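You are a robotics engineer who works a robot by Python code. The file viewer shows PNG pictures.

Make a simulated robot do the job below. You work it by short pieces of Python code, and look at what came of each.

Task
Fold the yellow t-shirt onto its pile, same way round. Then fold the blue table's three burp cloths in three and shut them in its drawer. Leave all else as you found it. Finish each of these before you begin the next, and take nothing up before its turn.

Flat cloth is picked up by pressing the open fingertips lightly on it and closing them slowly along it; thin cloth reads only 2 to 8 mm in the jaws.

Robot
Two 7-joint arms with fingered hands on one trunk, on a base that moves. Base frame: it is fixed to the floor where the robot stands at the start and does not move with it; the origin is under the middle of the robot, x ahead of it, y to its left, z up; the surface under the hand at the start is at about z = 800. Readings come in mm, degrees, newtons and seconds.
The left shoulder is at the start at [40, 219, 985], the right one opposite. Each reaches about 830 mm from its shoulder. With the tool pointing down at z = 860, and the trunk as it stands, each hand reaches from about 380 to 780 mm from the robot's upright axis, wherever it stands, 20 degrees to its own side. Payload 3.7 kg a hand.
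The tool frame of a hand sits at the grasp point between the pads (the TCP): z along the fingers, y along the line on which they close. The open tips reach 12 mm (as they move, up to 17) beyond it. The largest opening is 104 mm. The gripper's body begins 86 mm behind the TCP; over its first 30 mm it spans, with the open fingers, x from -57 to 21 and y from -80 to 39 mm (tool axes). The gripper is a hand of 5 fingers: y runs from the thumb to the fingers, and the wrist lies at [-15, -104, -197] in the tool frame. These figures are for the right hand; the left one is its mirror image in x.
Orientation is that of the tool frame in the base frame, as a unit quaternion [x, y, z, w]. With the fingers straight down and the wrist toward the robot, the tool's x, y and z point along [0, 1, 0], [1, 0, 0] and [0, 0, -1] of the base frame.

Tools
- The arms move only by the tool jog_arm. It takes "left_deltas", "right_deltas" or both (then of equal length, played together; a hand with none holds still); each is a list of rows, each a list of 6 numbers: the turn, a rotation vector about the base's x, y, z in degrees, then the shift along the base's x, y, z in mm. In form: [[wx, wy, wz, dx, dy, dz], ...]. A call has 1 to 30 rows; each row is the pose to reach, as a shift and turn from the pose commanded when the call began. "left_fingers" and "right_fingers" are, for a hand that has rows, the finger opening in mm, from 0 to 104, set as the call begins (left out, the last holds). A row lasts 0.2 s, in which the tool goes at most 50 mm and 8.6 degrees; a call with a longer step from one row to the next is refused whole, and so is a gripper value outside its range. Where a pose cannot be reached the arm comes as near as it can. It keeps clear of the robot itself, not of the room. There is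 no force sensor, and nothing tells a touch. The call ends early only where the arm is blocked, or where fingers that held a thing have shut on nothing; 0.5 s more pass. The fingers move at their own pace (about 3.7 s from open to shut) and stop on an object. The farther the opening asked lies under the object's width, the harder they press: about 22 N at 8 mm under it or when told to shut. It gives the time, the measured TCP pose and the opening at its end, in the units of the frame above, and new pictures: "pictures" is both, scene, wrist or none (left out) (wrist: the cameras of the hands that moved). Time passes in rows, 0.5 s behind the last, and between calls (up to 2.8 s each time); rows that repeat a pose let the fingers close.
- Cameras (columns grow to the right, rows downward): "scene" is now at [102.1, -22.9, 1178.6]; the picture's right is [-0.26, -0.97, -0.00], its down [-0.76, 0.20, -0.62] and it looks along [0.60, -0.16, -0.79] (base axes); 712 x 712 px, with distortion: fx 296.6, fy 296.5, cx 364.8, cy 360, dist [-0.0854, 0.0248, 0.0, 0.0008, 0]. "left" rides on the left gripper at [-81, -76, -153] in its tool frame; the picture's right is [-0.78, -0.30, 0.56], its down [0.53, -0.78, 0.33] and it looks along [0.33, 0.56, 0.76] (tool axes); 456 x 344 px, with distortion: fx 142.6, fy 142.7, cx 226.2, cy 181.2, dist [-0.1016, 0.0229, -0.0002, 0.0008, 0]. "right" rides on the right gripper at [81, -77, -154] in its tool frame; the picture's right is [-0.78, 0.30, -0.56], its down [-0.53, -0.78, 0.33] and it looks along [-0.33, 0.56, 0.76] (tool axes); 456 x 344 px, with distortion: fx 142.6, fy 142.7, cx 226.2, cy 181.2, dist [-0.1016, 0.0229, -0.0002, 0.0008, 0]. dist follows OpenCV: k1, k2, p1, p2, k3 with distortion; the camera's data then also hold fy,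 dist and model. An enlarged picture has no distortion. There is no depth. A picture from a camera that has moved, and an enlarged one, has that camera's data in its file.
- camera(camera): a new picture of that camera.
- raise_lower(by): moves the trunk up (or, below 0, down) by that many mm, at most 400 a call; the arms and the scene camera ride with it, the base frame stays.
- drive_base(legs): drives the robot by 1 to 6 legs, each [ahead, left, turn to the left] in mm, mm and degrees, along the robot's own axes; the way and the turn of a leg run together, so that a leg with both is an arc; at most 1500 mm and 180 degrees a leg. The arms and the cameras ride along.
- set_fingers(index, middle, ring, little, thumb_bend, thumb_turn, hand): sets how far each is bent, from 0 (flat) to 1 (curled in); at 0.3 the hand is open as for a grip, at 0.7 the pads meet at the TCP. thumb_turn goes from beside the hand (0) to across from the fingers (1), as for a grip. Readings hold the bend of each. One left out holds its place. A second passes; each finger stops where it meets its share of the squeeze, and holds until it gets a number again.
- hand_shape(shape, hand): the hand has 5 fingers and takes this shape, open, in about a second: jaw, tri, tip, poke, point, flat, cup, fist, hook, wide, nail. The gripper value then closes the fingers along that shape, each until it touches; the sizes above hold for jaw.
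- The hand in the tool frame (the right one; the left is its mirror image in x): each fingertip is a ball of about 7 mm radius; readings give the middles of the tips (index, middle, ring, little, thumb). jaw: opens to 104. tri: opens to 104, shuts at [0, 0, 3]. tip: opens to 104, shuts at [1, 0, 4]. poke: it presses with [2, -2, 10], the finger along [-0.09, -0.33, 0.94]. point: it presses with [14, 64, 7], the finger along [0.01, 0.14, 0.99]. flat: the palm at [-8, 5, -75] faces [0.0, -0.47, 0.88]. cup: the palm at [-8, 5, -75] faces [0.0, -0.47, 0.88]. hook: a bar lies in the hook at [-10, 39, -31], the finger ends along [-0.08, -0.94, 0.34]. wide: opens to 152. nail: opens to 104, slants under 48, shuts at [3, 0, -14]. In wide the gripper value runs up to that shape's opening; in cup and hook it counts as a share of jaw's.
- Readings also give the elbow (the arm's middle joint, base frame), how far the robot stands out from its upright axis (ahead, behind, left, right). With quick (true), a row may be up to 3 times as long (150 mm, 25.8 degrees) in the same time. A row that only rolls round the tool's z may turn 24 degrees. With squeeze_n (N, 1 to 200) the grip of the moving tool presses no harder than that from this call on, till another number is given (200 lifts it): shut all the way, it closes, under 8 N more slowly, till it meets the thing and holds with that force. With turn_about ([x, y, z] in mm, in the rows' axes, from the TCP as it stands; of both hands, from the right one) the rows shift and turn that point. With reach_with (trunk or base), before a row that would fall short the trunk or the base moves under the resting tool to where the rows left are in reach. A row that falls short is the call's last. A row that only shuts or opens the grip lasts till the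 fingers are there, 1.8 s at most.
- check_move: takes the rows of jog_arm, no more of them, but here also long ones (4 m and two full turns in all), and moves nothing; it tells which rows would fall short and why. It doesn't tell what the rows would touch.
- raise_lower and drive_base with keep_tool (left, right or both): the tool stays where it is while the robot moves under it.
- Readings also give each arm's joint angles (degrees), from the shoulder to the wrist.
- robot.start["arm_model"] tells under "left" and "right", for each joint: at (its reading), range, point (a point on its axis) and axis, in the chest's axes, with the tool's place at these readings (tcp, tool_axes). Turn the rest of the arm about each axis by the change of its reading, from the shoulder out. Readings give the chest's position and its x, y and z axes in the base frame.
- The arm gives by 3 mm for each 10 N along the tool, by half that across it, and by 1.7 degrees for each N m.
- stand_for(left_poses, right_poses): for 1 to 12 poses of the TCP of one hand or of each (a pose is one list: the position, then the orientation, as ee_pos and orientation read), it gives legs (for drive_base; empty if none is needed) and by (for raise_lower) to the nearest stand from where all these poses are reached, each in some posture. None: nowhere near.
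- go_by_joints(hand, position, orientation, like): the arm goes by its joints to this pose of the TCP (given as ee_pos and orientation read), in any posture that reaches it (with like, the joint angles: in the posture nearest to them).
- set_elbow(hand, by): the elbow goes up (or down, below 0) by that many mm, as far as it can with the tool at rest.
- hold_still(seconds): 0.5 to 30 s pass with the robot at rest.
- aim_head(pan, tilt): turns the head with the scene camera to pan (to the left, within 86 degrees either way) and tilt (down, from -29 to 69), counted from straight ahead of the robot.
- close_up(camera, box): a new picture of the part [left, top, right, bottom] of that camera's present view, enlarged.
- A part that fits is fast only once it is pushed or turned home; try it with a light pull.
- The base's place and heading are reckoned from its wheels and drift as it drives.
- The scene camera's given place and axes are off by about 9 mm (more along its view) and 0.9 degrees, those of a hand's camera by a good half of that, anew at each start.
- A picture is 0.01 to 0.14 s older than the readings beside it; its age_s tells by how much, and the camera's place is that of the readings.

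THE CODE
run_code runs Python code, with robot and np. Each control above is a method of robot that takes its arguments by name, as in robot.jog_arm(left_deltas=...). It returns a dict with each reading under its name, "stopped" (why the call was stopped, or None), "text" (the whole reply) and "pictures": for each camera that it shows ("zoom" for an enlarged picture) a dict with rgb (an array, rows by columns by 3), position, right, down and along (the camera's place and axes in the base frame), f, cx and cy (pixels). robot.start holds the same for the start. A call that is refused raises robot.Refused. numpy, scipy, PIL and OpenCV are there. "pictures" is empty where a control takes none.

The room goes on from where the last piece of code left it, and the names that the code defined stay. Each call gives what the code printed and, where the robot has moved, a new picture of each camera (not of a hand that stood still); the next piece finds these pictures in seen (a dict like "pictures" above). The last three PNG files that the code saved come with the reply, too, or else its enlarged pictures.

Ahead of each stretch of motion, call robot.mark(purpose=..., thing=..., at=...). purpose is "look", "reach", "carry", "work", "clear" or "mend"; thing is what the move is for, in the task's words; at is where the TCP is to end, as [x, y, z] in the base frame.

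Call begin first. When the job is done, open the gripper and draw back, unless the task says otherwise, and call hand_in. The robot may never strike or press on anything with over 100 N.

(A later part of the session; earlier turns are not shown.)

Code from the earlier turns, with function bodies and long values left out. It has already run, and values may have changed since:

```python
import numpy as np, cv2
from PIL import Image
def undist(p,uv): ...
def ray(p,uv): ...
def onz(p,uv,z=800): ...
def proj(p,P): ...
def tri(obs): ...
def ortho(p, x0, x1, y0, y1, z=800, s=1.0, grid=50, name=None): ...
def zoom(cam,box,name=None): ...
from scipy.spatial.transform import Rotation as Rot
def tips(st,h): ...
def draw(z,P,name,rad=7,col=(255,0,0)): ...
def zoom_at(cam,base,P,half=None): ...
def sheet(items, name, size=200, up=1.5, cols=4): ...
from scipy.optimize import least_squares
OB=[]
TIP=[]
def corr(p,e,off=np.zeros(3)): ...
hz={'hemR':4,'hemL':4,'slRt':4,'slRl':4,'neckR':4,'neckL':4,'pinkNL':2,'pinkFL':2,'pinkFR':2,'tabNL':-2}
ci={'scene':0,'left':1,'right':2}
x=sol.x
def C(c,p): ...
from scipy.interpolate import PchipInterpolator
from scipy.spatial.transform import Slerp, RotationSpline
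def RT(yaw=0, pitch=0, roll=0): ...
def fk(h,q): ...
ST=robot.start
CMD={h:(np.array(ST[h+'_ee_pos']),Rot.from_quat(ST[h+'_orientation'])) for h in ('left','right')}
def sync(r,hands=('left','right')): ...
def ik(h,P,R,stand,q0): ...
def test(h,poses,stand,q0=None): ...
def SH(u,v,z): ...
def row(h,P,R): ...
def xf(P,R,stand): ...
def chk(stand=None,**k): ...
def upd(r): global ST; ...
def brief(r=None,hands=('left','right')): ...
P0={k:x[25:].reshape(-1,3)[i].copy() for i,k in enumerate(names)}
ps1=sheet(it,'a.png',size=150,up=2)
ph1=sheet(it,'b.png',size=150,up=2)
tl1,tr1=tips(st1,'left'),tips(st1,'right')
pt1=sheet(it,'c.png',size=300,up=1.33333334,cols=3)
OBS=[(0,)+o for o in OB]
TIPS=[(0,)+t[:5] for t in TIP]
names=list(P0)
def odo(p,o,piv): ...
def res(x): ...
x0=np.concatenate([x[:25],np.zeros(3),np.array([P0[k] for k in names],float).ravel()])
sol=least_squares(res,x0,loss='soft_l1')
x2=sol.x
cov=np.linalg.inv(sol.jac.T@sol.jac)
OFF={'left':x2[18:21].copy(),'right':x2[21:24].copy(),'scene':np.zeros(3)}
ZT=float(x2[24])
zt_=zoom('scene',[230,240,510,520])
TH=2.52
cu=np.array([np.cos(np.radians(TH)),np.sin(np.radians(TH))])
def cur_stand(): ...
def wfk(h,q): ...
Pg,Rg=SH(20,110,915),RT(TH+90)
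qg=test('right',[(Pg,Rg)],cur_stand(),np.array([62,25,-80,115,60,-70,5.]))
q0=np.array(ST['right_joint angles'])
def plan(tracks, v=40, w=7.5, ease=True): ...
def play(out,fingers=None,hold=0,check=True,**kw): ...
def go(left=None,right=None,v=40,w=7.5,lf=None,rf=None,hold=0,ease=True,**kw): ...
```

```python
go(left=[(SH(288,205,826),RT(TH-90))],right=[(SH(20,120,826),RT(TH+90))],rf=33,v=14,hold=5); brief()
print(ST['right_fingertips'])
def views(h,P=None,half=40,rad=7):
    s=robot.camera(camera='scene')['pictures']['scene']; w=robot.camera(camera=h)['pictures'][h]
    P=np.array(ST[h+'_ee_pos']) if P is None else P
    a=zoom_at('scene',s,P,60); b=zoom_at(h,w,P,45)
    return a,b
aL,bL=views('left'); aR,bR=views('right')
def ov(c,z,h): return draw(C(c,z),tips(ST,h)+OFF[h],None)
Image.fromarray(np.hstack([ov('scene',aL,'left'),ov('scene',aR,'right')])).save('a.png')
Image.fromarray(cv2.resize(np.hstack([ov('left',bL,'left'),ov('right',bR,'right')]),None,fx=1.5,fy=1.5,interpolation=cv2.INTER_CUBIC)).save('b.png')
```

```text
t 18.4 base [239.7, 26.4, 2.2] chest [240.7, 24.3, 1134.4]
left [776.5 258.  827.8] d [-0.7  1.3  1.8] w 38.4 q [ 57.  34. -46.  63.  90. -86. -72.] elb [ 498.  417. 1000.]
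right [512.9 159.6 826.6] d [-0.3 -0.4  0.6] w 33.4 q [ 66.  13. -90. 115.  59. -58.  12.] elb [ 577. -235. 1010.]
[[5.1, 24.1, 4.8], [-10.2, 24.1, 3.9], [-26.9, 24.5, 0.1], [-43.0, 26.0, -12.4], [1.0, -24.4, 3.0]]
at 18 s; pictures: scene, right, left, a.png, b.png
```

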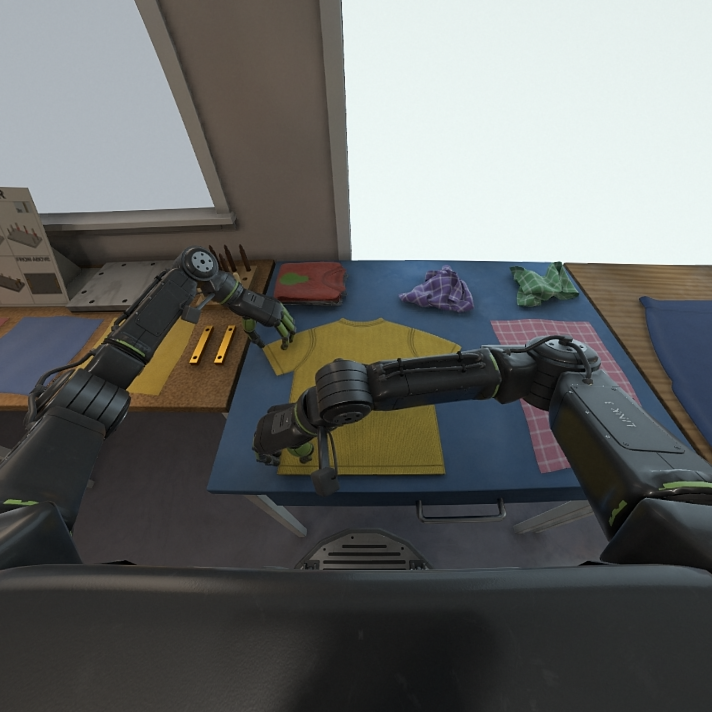

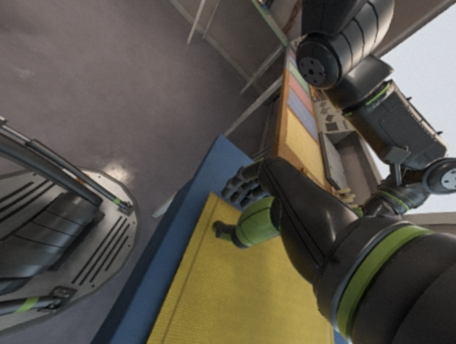

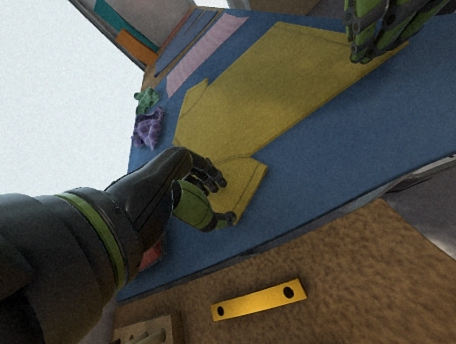

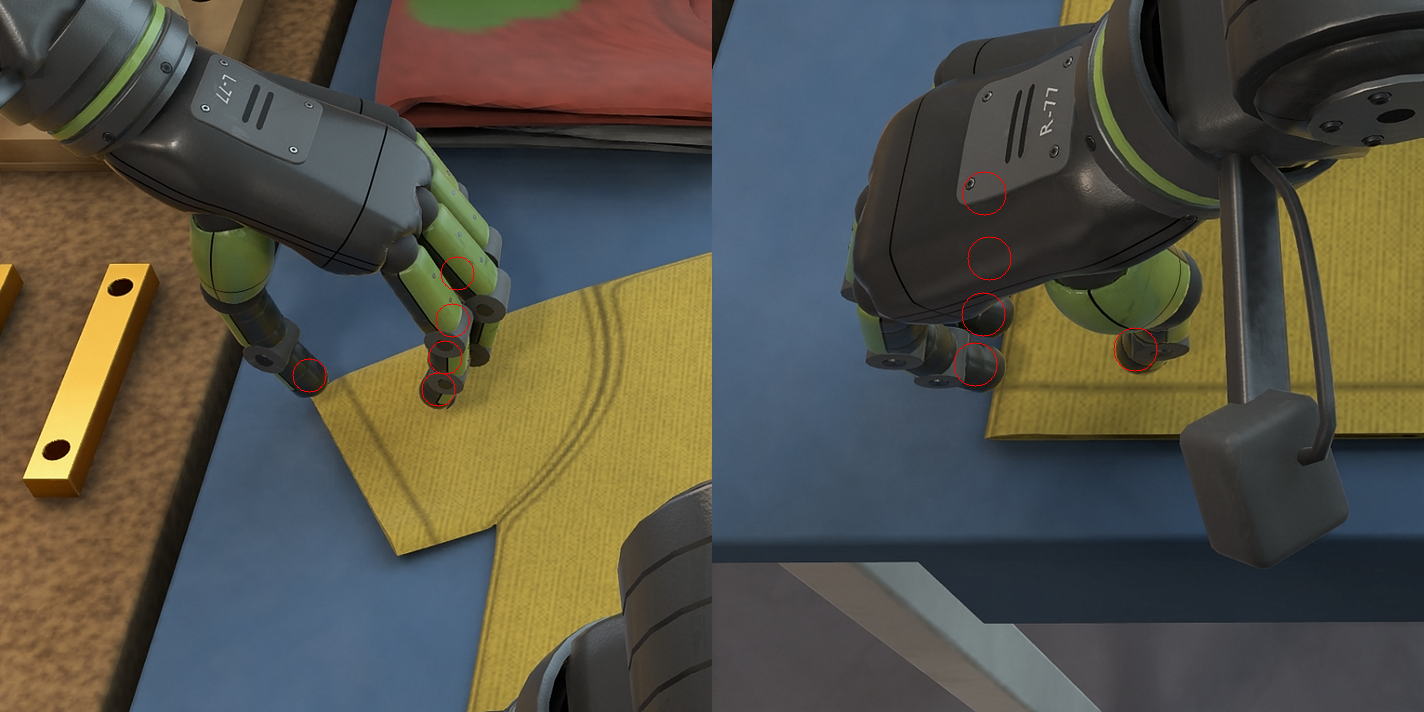

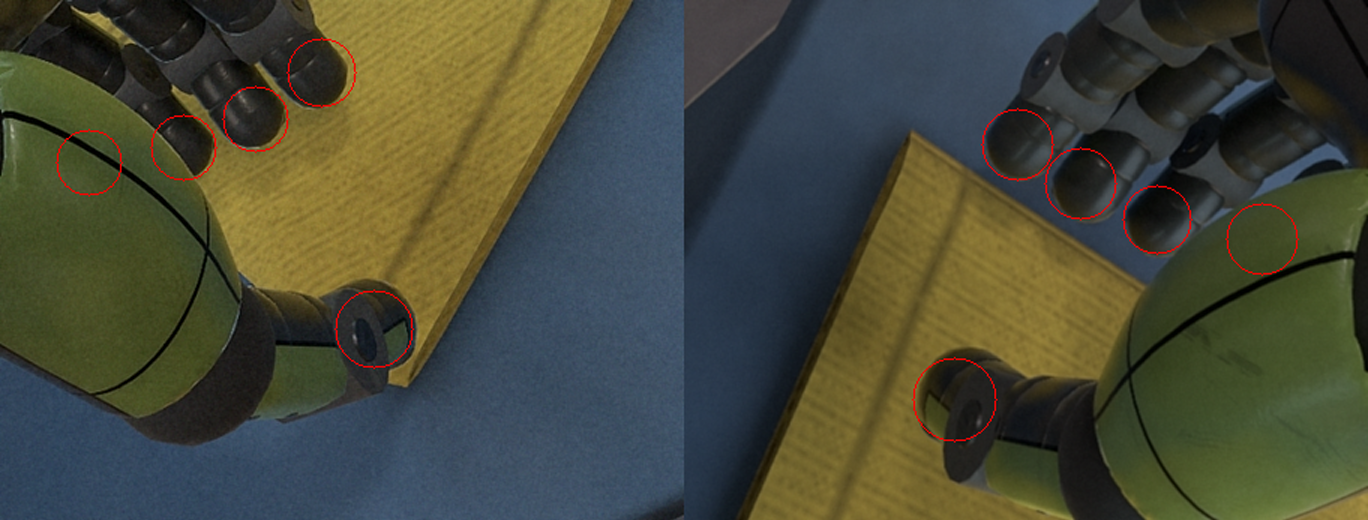

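```python
OFF['left']=np.array([-1.,-2,0]);OFF['right']=np.array([0.,5,0])
robot.mark(purpose='reach',thing='yellow t-shirt',at=list(SH(288,201,806)))
go(left=[(SH(287,201,805.5),RT(TH-90))],right=[(SH(20,116,806.5),RT(TH+90))],v=6); brief()
print(ST['left_fingertips'],ST['right_fingertips'])
aL,bL=views('left'); aR,bR=views('right')
Image.fromarray(np.hstack([ov('scene',aL,'left'),ov('scene',aR,'right')])).save('a.png')
Image.fromarray(cv2.resize(np.hstack([bL['rgb'],bR['rgb']]),None,fx=1.5,fy=1.5,interpolation=cv2.INTER_CUBIC)).save('b.png')
```

```text
t 19.9 base [239.7, 26.4, 2.2] chest [238.8, 23.6, 1134.4]
left [775.8 253.7 813.5] d [-0.6  1.1  8. ] w 39.1 q [ 56.  33. -46.  62.  90. -85. -73.] elb [497. 413. 994.]
right [512.1 156.2 810.4] d [-1.3  0.2  3.9] w 34.2 q [ 65.  14. -91. 114.  58. -56.  11.] elb [ 572. -239. 1001.]
[[-6.6, 24.9, 3.5], [10.7, 24.8, 2.5], [26.8, 26.5, -0.5], [42.2, 28.8, -11.8], [0.3, -27.9, 3.4]] [[5.1, 24.1, 4.8], [-10.2, 24.1, 3.9], [-26.9, 24.5, 0.1], [-43.0, 26.0, -12.4], [1.0, -24.4, 3.0]]
at 21 s; pictures: scene, right, left, a.png, b.png
```

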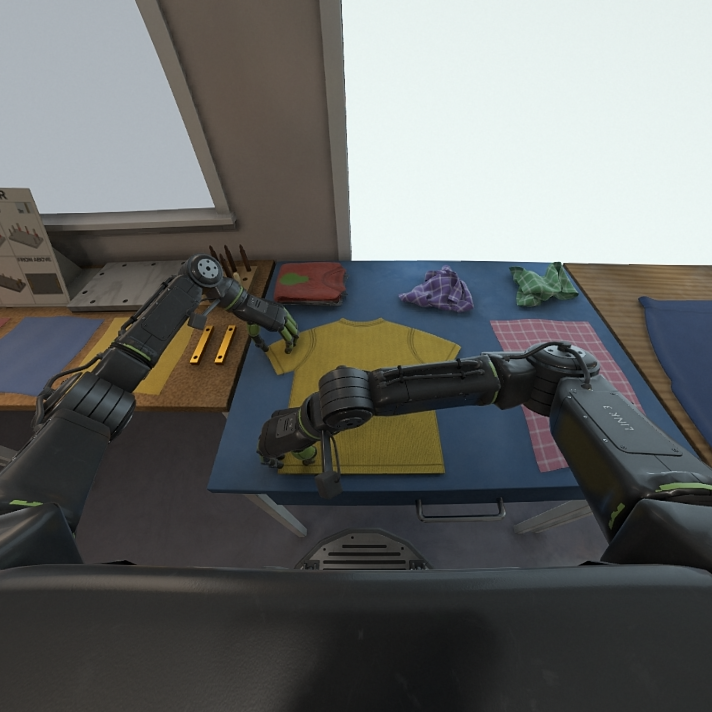

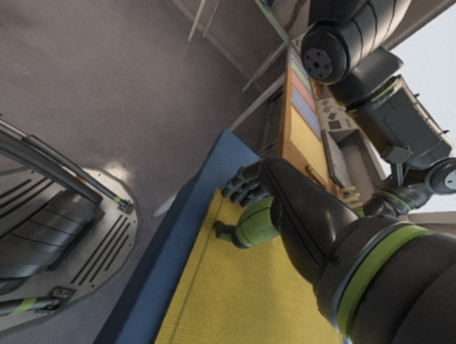

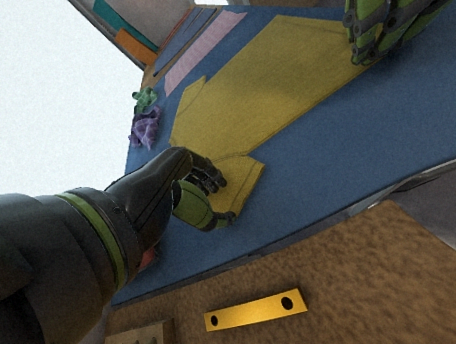

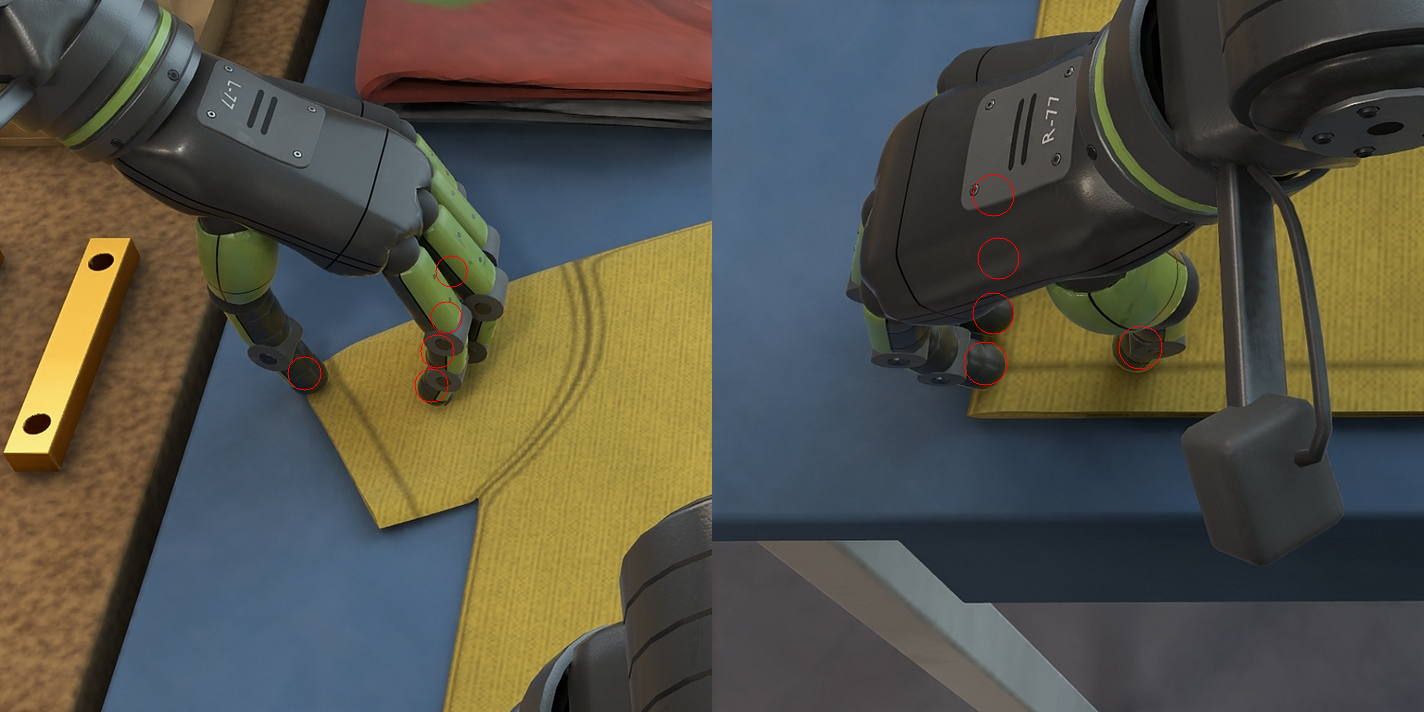

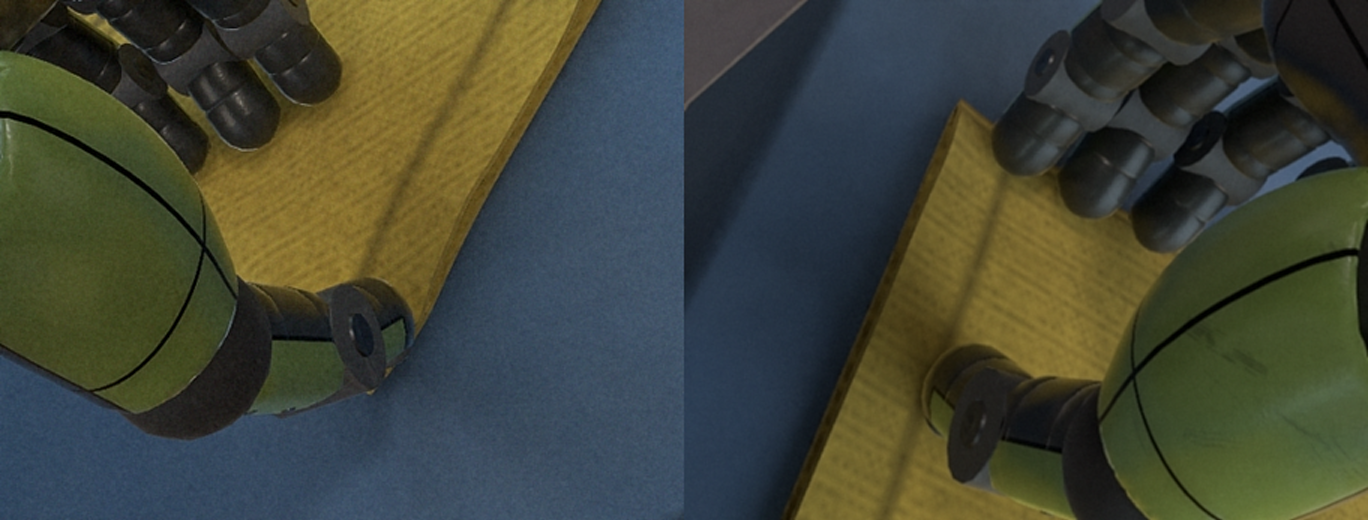

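```python
ZT=799.
def lin(h,P,R,n):
    p0,r0=CMD[h]; s=Slerp([0,1],Rot.concatenate([r0,R]))
    return [(p0+(np.array(P)-p0)*t,s(t)) for t in np.arange(1,n+1)/n]
robot.mark(purpose='work',thing='yellow t-shirt',at=list(SH(287,185,809)))
Ls=[(SH(287,201-16*(i+1)/7,809),RT(TH-90)) for i in range(7)]
Rs=[(SH(20,116-13*min(1,(i+1)/6),807.5),RT(TH+90)) for i in range(7)]
play({'left':Ls,'right':Rs},{'left':0,'right':0},hold=3); brief()
print(ST['left_fingertips'],ST['right_fingertips'])
def both():
    aL,bL=views('left'); aR,bR=views('right')
    Image.fromarray(np.hstack([aL['rgb'],aR['rgb']])).save('a.png')
    Image.fromarray(cv2.resize(np.hstack([bL['rgb'],bR['rgb']]),None,fx=1.5,fy=1.5,interpolation=cv2.INTER_CUBIC)).save('b.png')
both()
```

```text
t 23.8 base [239.7, 26.4, 2.2] chest [239.5, 23.5, 1134.2]
left [776.4 237.1 814.1] d [-0.7  0.5  5.1] w 0.0 q [ 56.  32. -46.  64.  89. -84. -71.] elb [500. 407. 991.]
right [513.4 143.  811.1] d [-0.6  0.   3.6] w 0.0 q [ 65.  16. -91. 116.  58. -56.  11.] elb [ 570. -253. 1002.]
[[-7.5, 2.3, 4.0], [11.1, 2.9, 3.6], [27.1, -0.2, 0.8], [42.5, 0.8, -12.5], [0.3, -8.1, 4.2]] [[5.9, 4.5, 4.0], [-9.6, 3.6, 4.6], [-28.4, -0.7, 0.4], [-42.7, 2.2, -12.1], [-0.6, -8.4, 2.8]]
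at 24 s; pictures: scene, right, left, a.png, b.png
```

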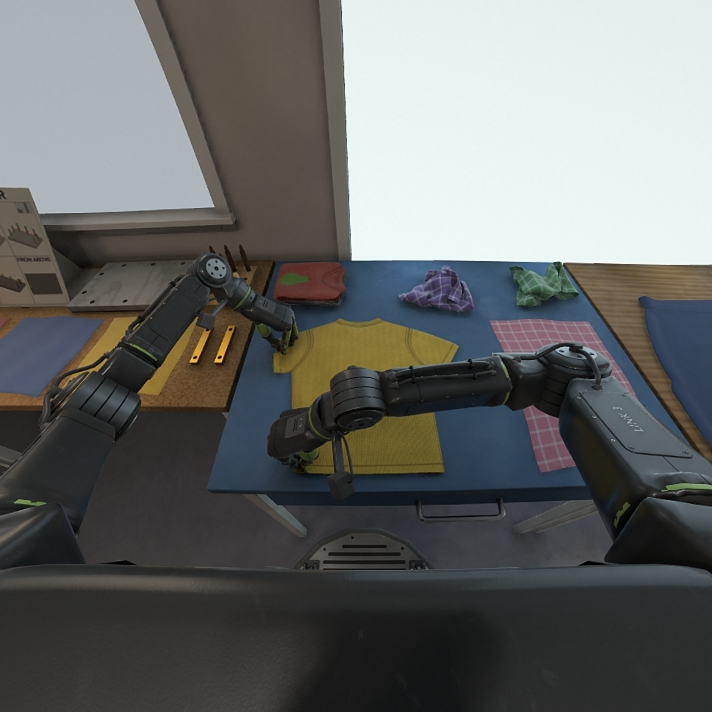

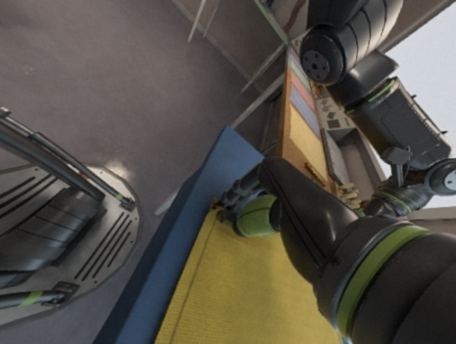

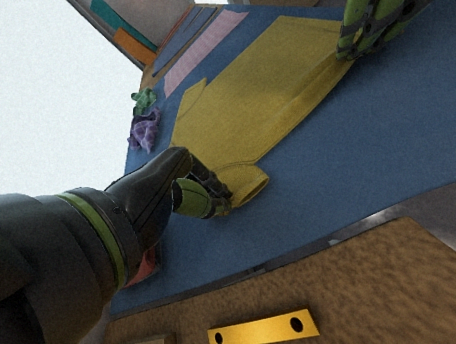

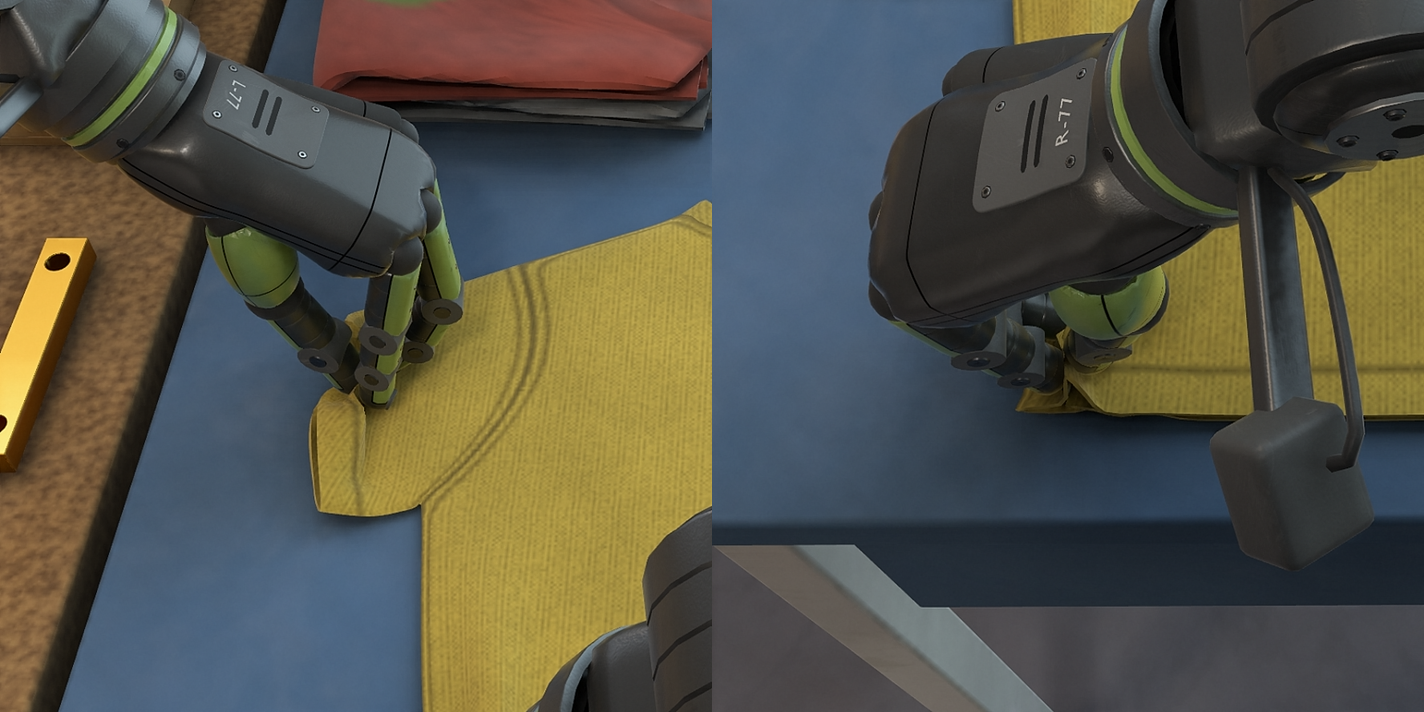

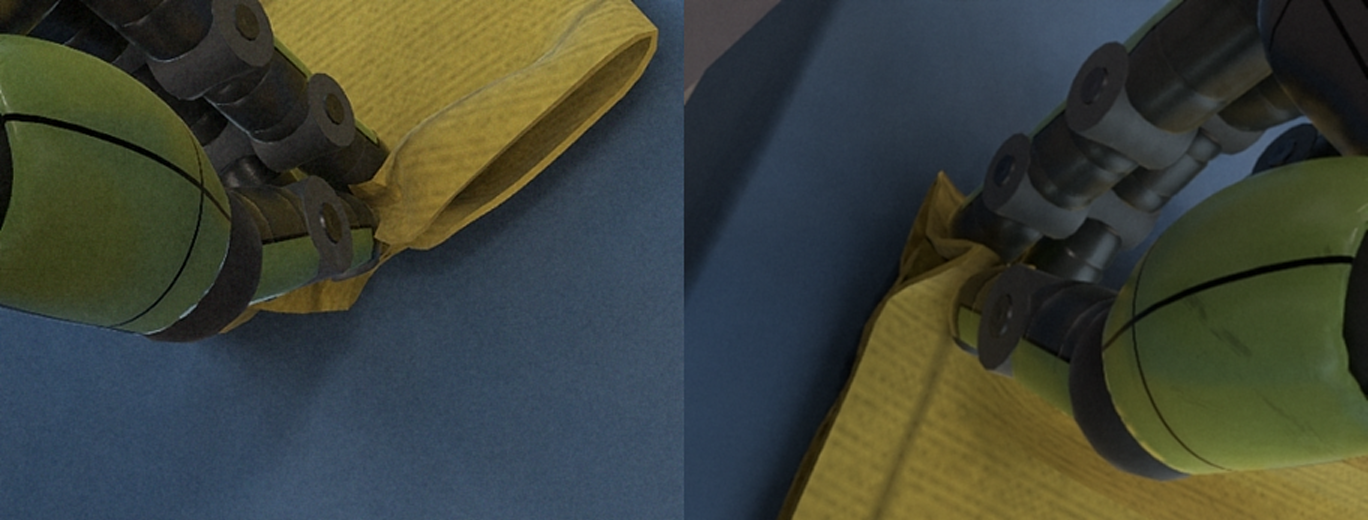

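```python
robot.mark(purpose='work',thing='yellow t-shirt',at=list(SH(287,-8,826)))
go(left=[(SH(287,168,850),RT(TH-90)),(SH(287,125,882),RT(TH-90,-4)),(SH(287,70,890),RT(TH-90,-8))],
   right=[(SH(20,98,828),RT(TH+90,3)),(SH(20,88,842),RT(TH+90,8)),(SH(20,72,848),RT(TH+90,14))],v=16); brief()
both()
```

```text
t 26.8 base [239.7, 26.4, 2.2] chest [240.9, 22.9, 1134.1]
left [781.3 122.3 891.4] d [-0.8  0.5  1.4] w 0.0 q [ 67.  20. -53.  69.  81. -88. -49.] elb [ 549.  349. 1028.]
right [515.  111.2 847.9] d [-0.3 -0.8 -0.1] w 0.0 q [ 62.  31. -87. 126.  60. -44.   4.] elb [ 542. -330. 1002.]
at 28 s; pictures: scene, right, left, a.png, b.png
```

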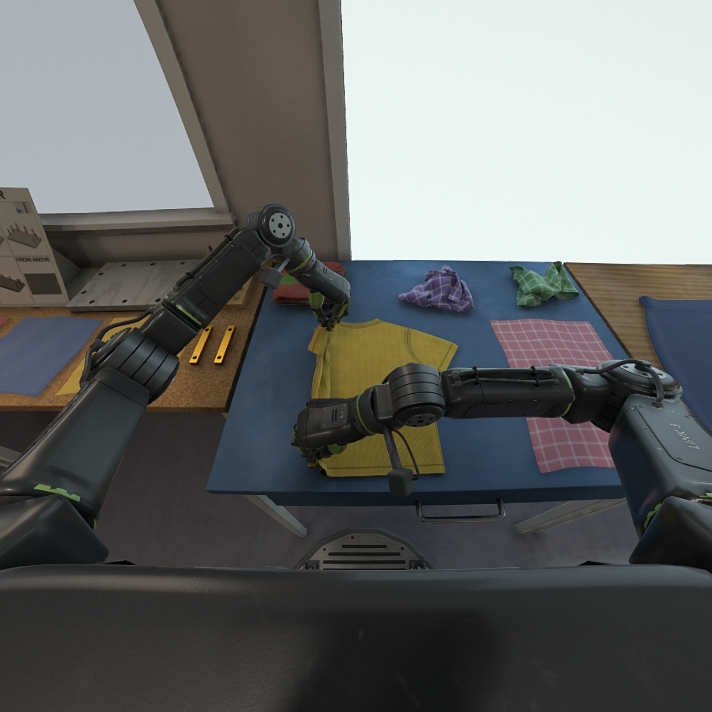

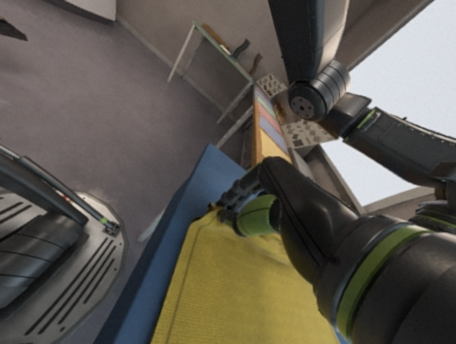

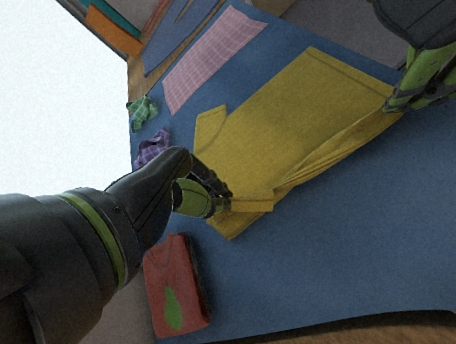

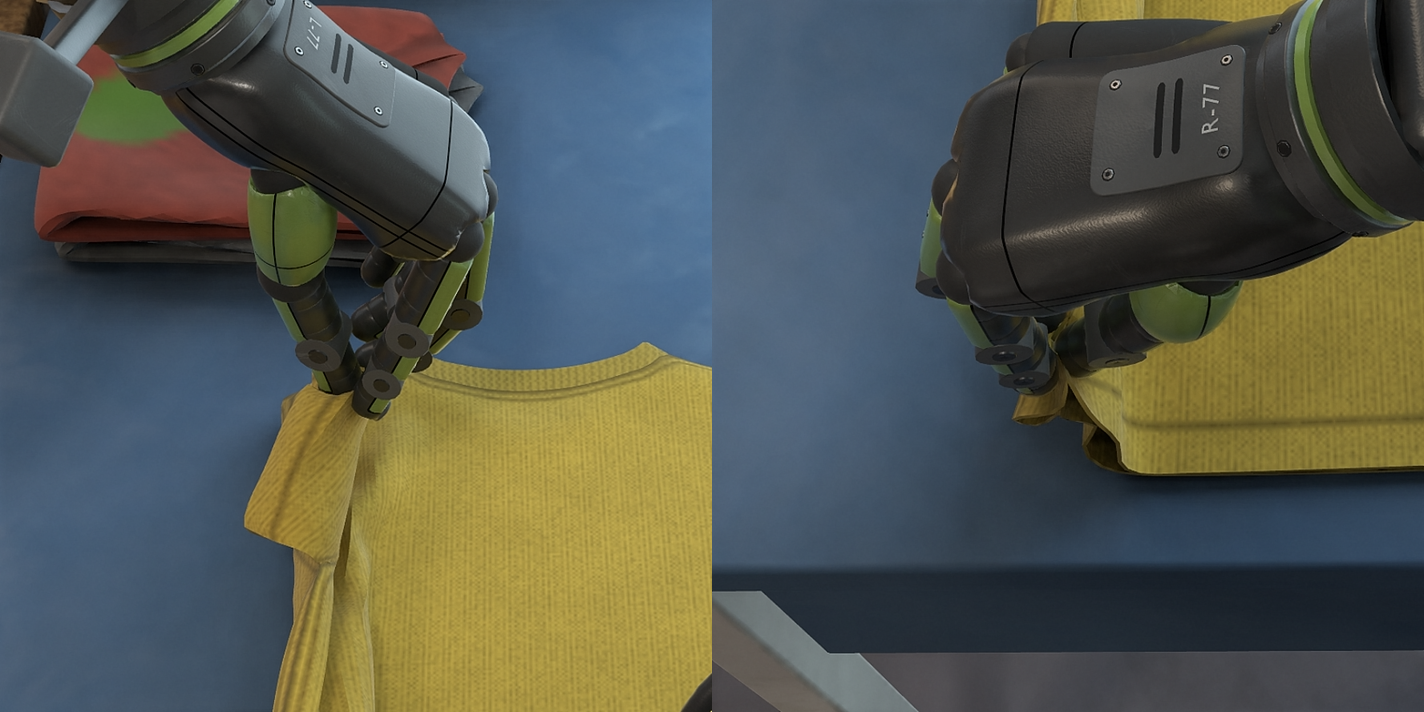

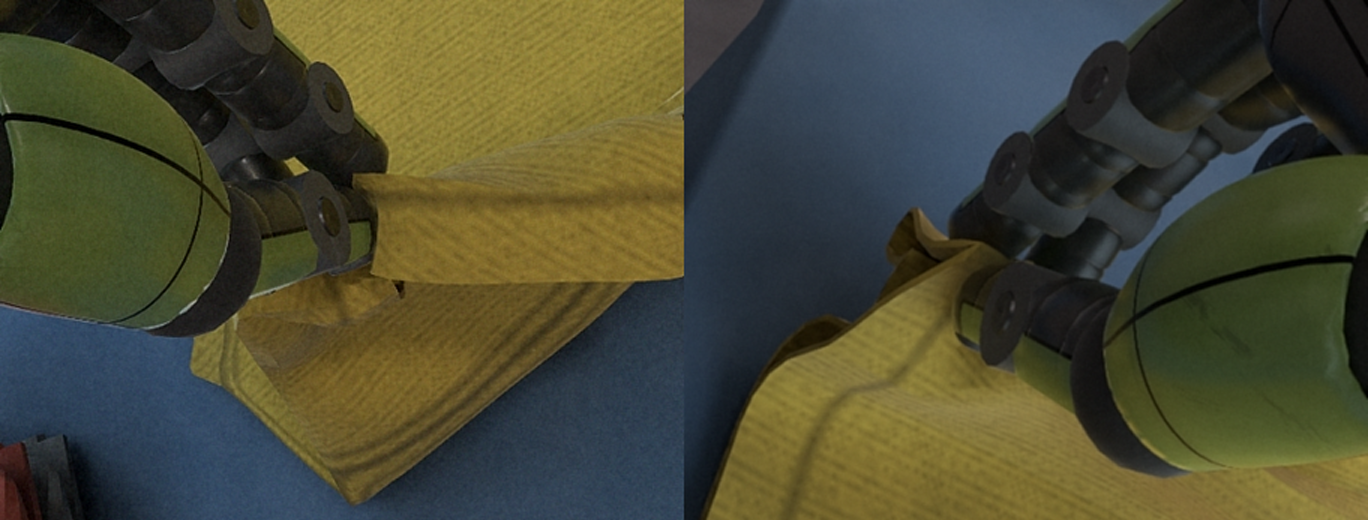

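```python
def top(name='c.png',box=(430,1000,-260,340),z=None,s=1.5,cam='scene'):
    z=ZT+5 if z is None else z
    b=robot.camera(camera=cam)['pictures'][cam]
    x0,x1,y0,y1=box
    uv=proj(b,[[x0,y0,z],[x0,y1,z],[x1,y0,z],[x1,y1,z]]); H,W=b['rgb'].shape[:2]
    lo=np.clip(uv.min(0),0,[W,H]);hi=np.clip(uv.max(0),0,[W,H])
    zz=C(cam,zoom(cam,[float(lo[0]),float(lo[1]),float(hi[0]),float(hi[1])]))
    ortho(zz,x0,x1,y0,y1,z,s,name=name); return zz
go(left=[(SH(287,25,875),RT(TH-90,-20)),(SH(287,-15,840),RT(TH-90,-32))],
   right=[(SH(20,58,844),RT(TH+90,30)),(SH(20,45,832),RT(TH+90,45))],v=14); brief()
both(); top()
```

```text
t 34.2 base [239.7, 26.4, 2.2] chest [240.7, 21.5, 1133.9]
left [785.1  38.2 840.7] d [-0.8  1.4  0.7] w 0.0 q [ 76.  -4. -74.  46.  71. -88. -43.] elb [ 577.  217. 1063.]
right [516.2  84.2 831.9] d [-0.3 -0.8 -0.1] w 0.0 q [ 31.  44. -71. 118. 122. -22. -81.] elb [ 427. -397.  933.]
at 37 s; pictures: scene, right, left, a.png, b.png, c.png
```

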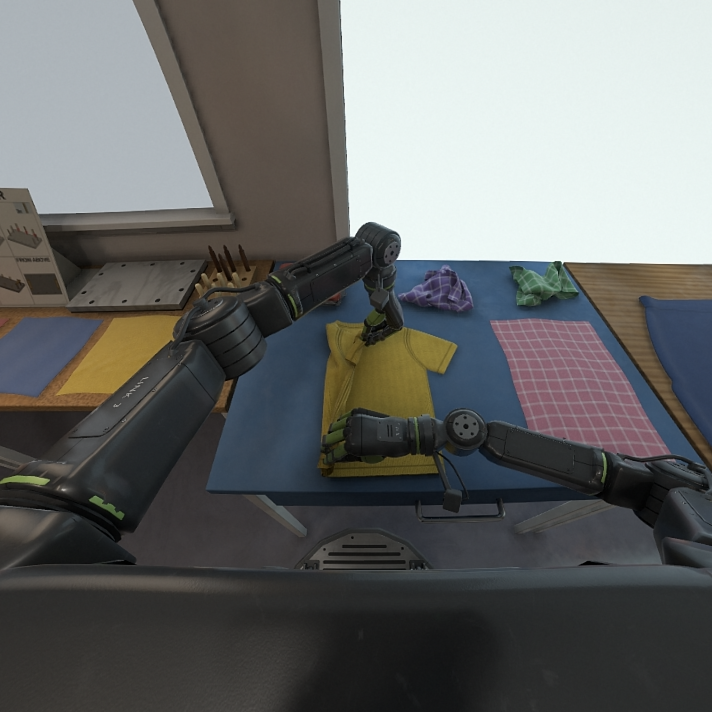

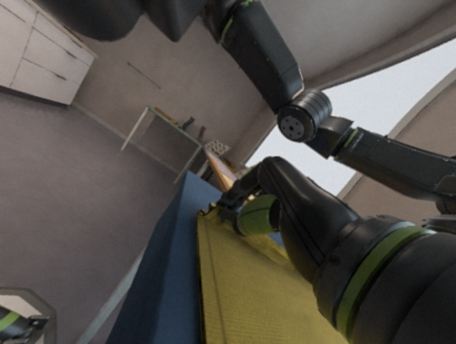

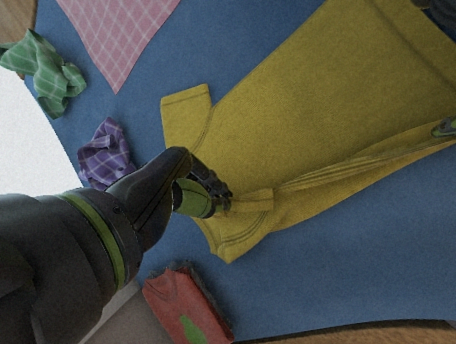

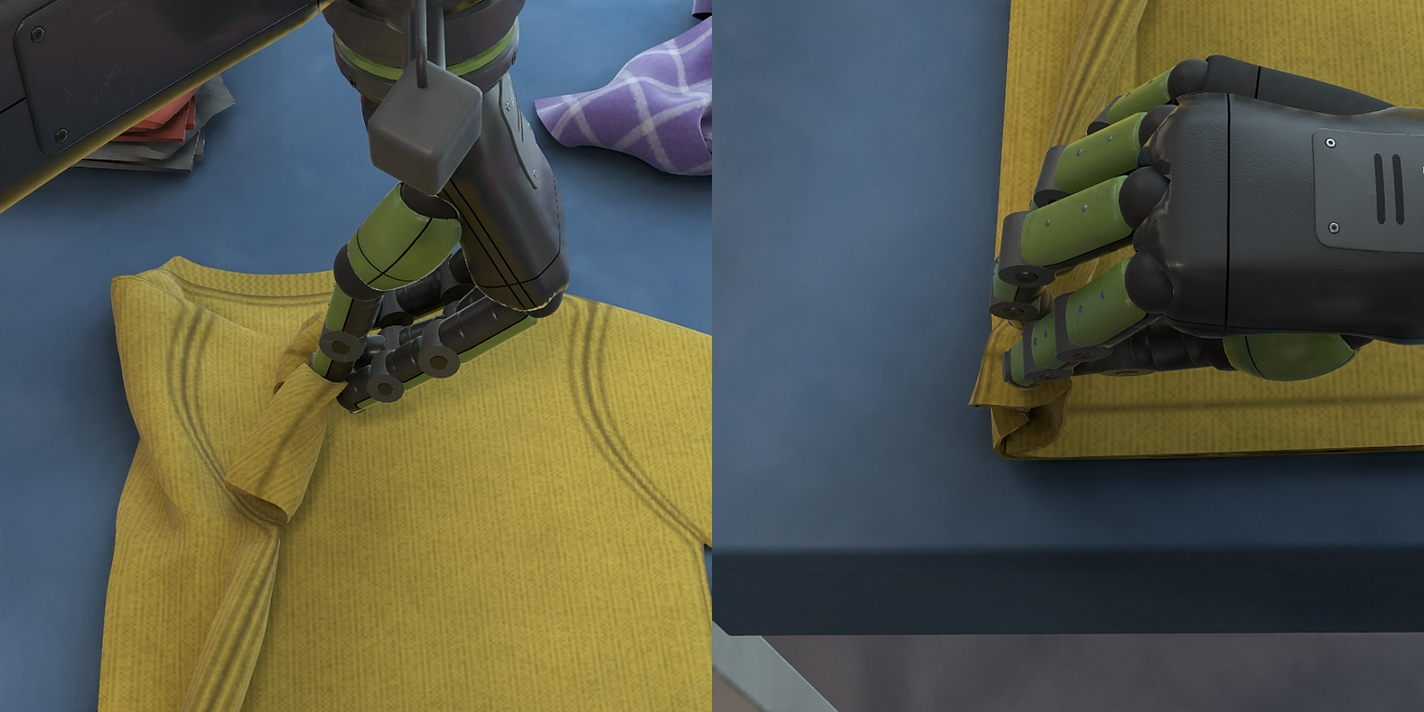

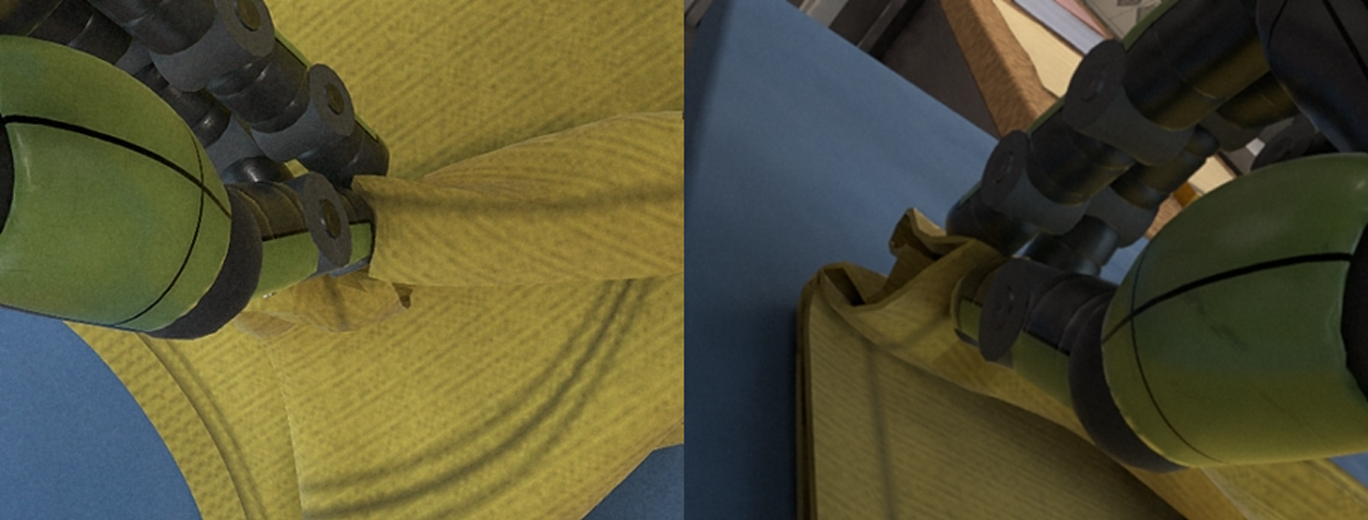

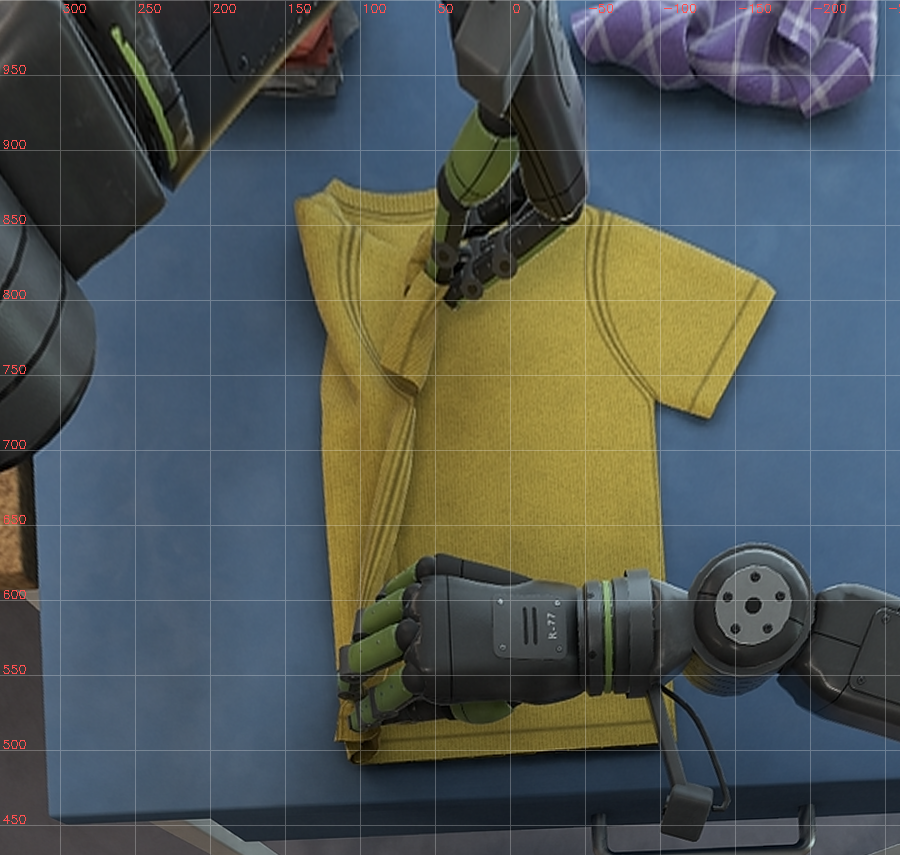

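```python
go(left=[(SH(290,-22,830),RT(TH-90,-32))],right=[(SH(20,48,829),RT(TH+90,42))],v=6,check=False)
robot.mark(purpose='clear',thing='yellow t-shirt',at=list(SH(287,-30,830)))
go(left=[(SH(290,-32,830),RT(TH-90,-28))],right=[(SH(20,40,829),RT(TH+90,38))],v=2.5,lf=30,rf=30,hold=1); brief()
both(); top()
```

```text
t 42.7 base [239.7, 26.4, 2.2] chest [240.7, 21.2, 1133.3]
left [788.9  20.7 831. ] d [-0.7  0.7  1. ] w 30.2 q [ 79.  -4. -84.  42.  84. -80. -44.] elb [ 580.  212. 1077.]
right [516.9  79.3 829.1] d [ 0.2 -0.7  0.1] w 28.8 q [ 46.  46. -85. 121. 110. -15. -63.] elb [ 465. -403.  972.]
at 43 s; pictures: scene, right, left, a.png, b.png, c.png
```

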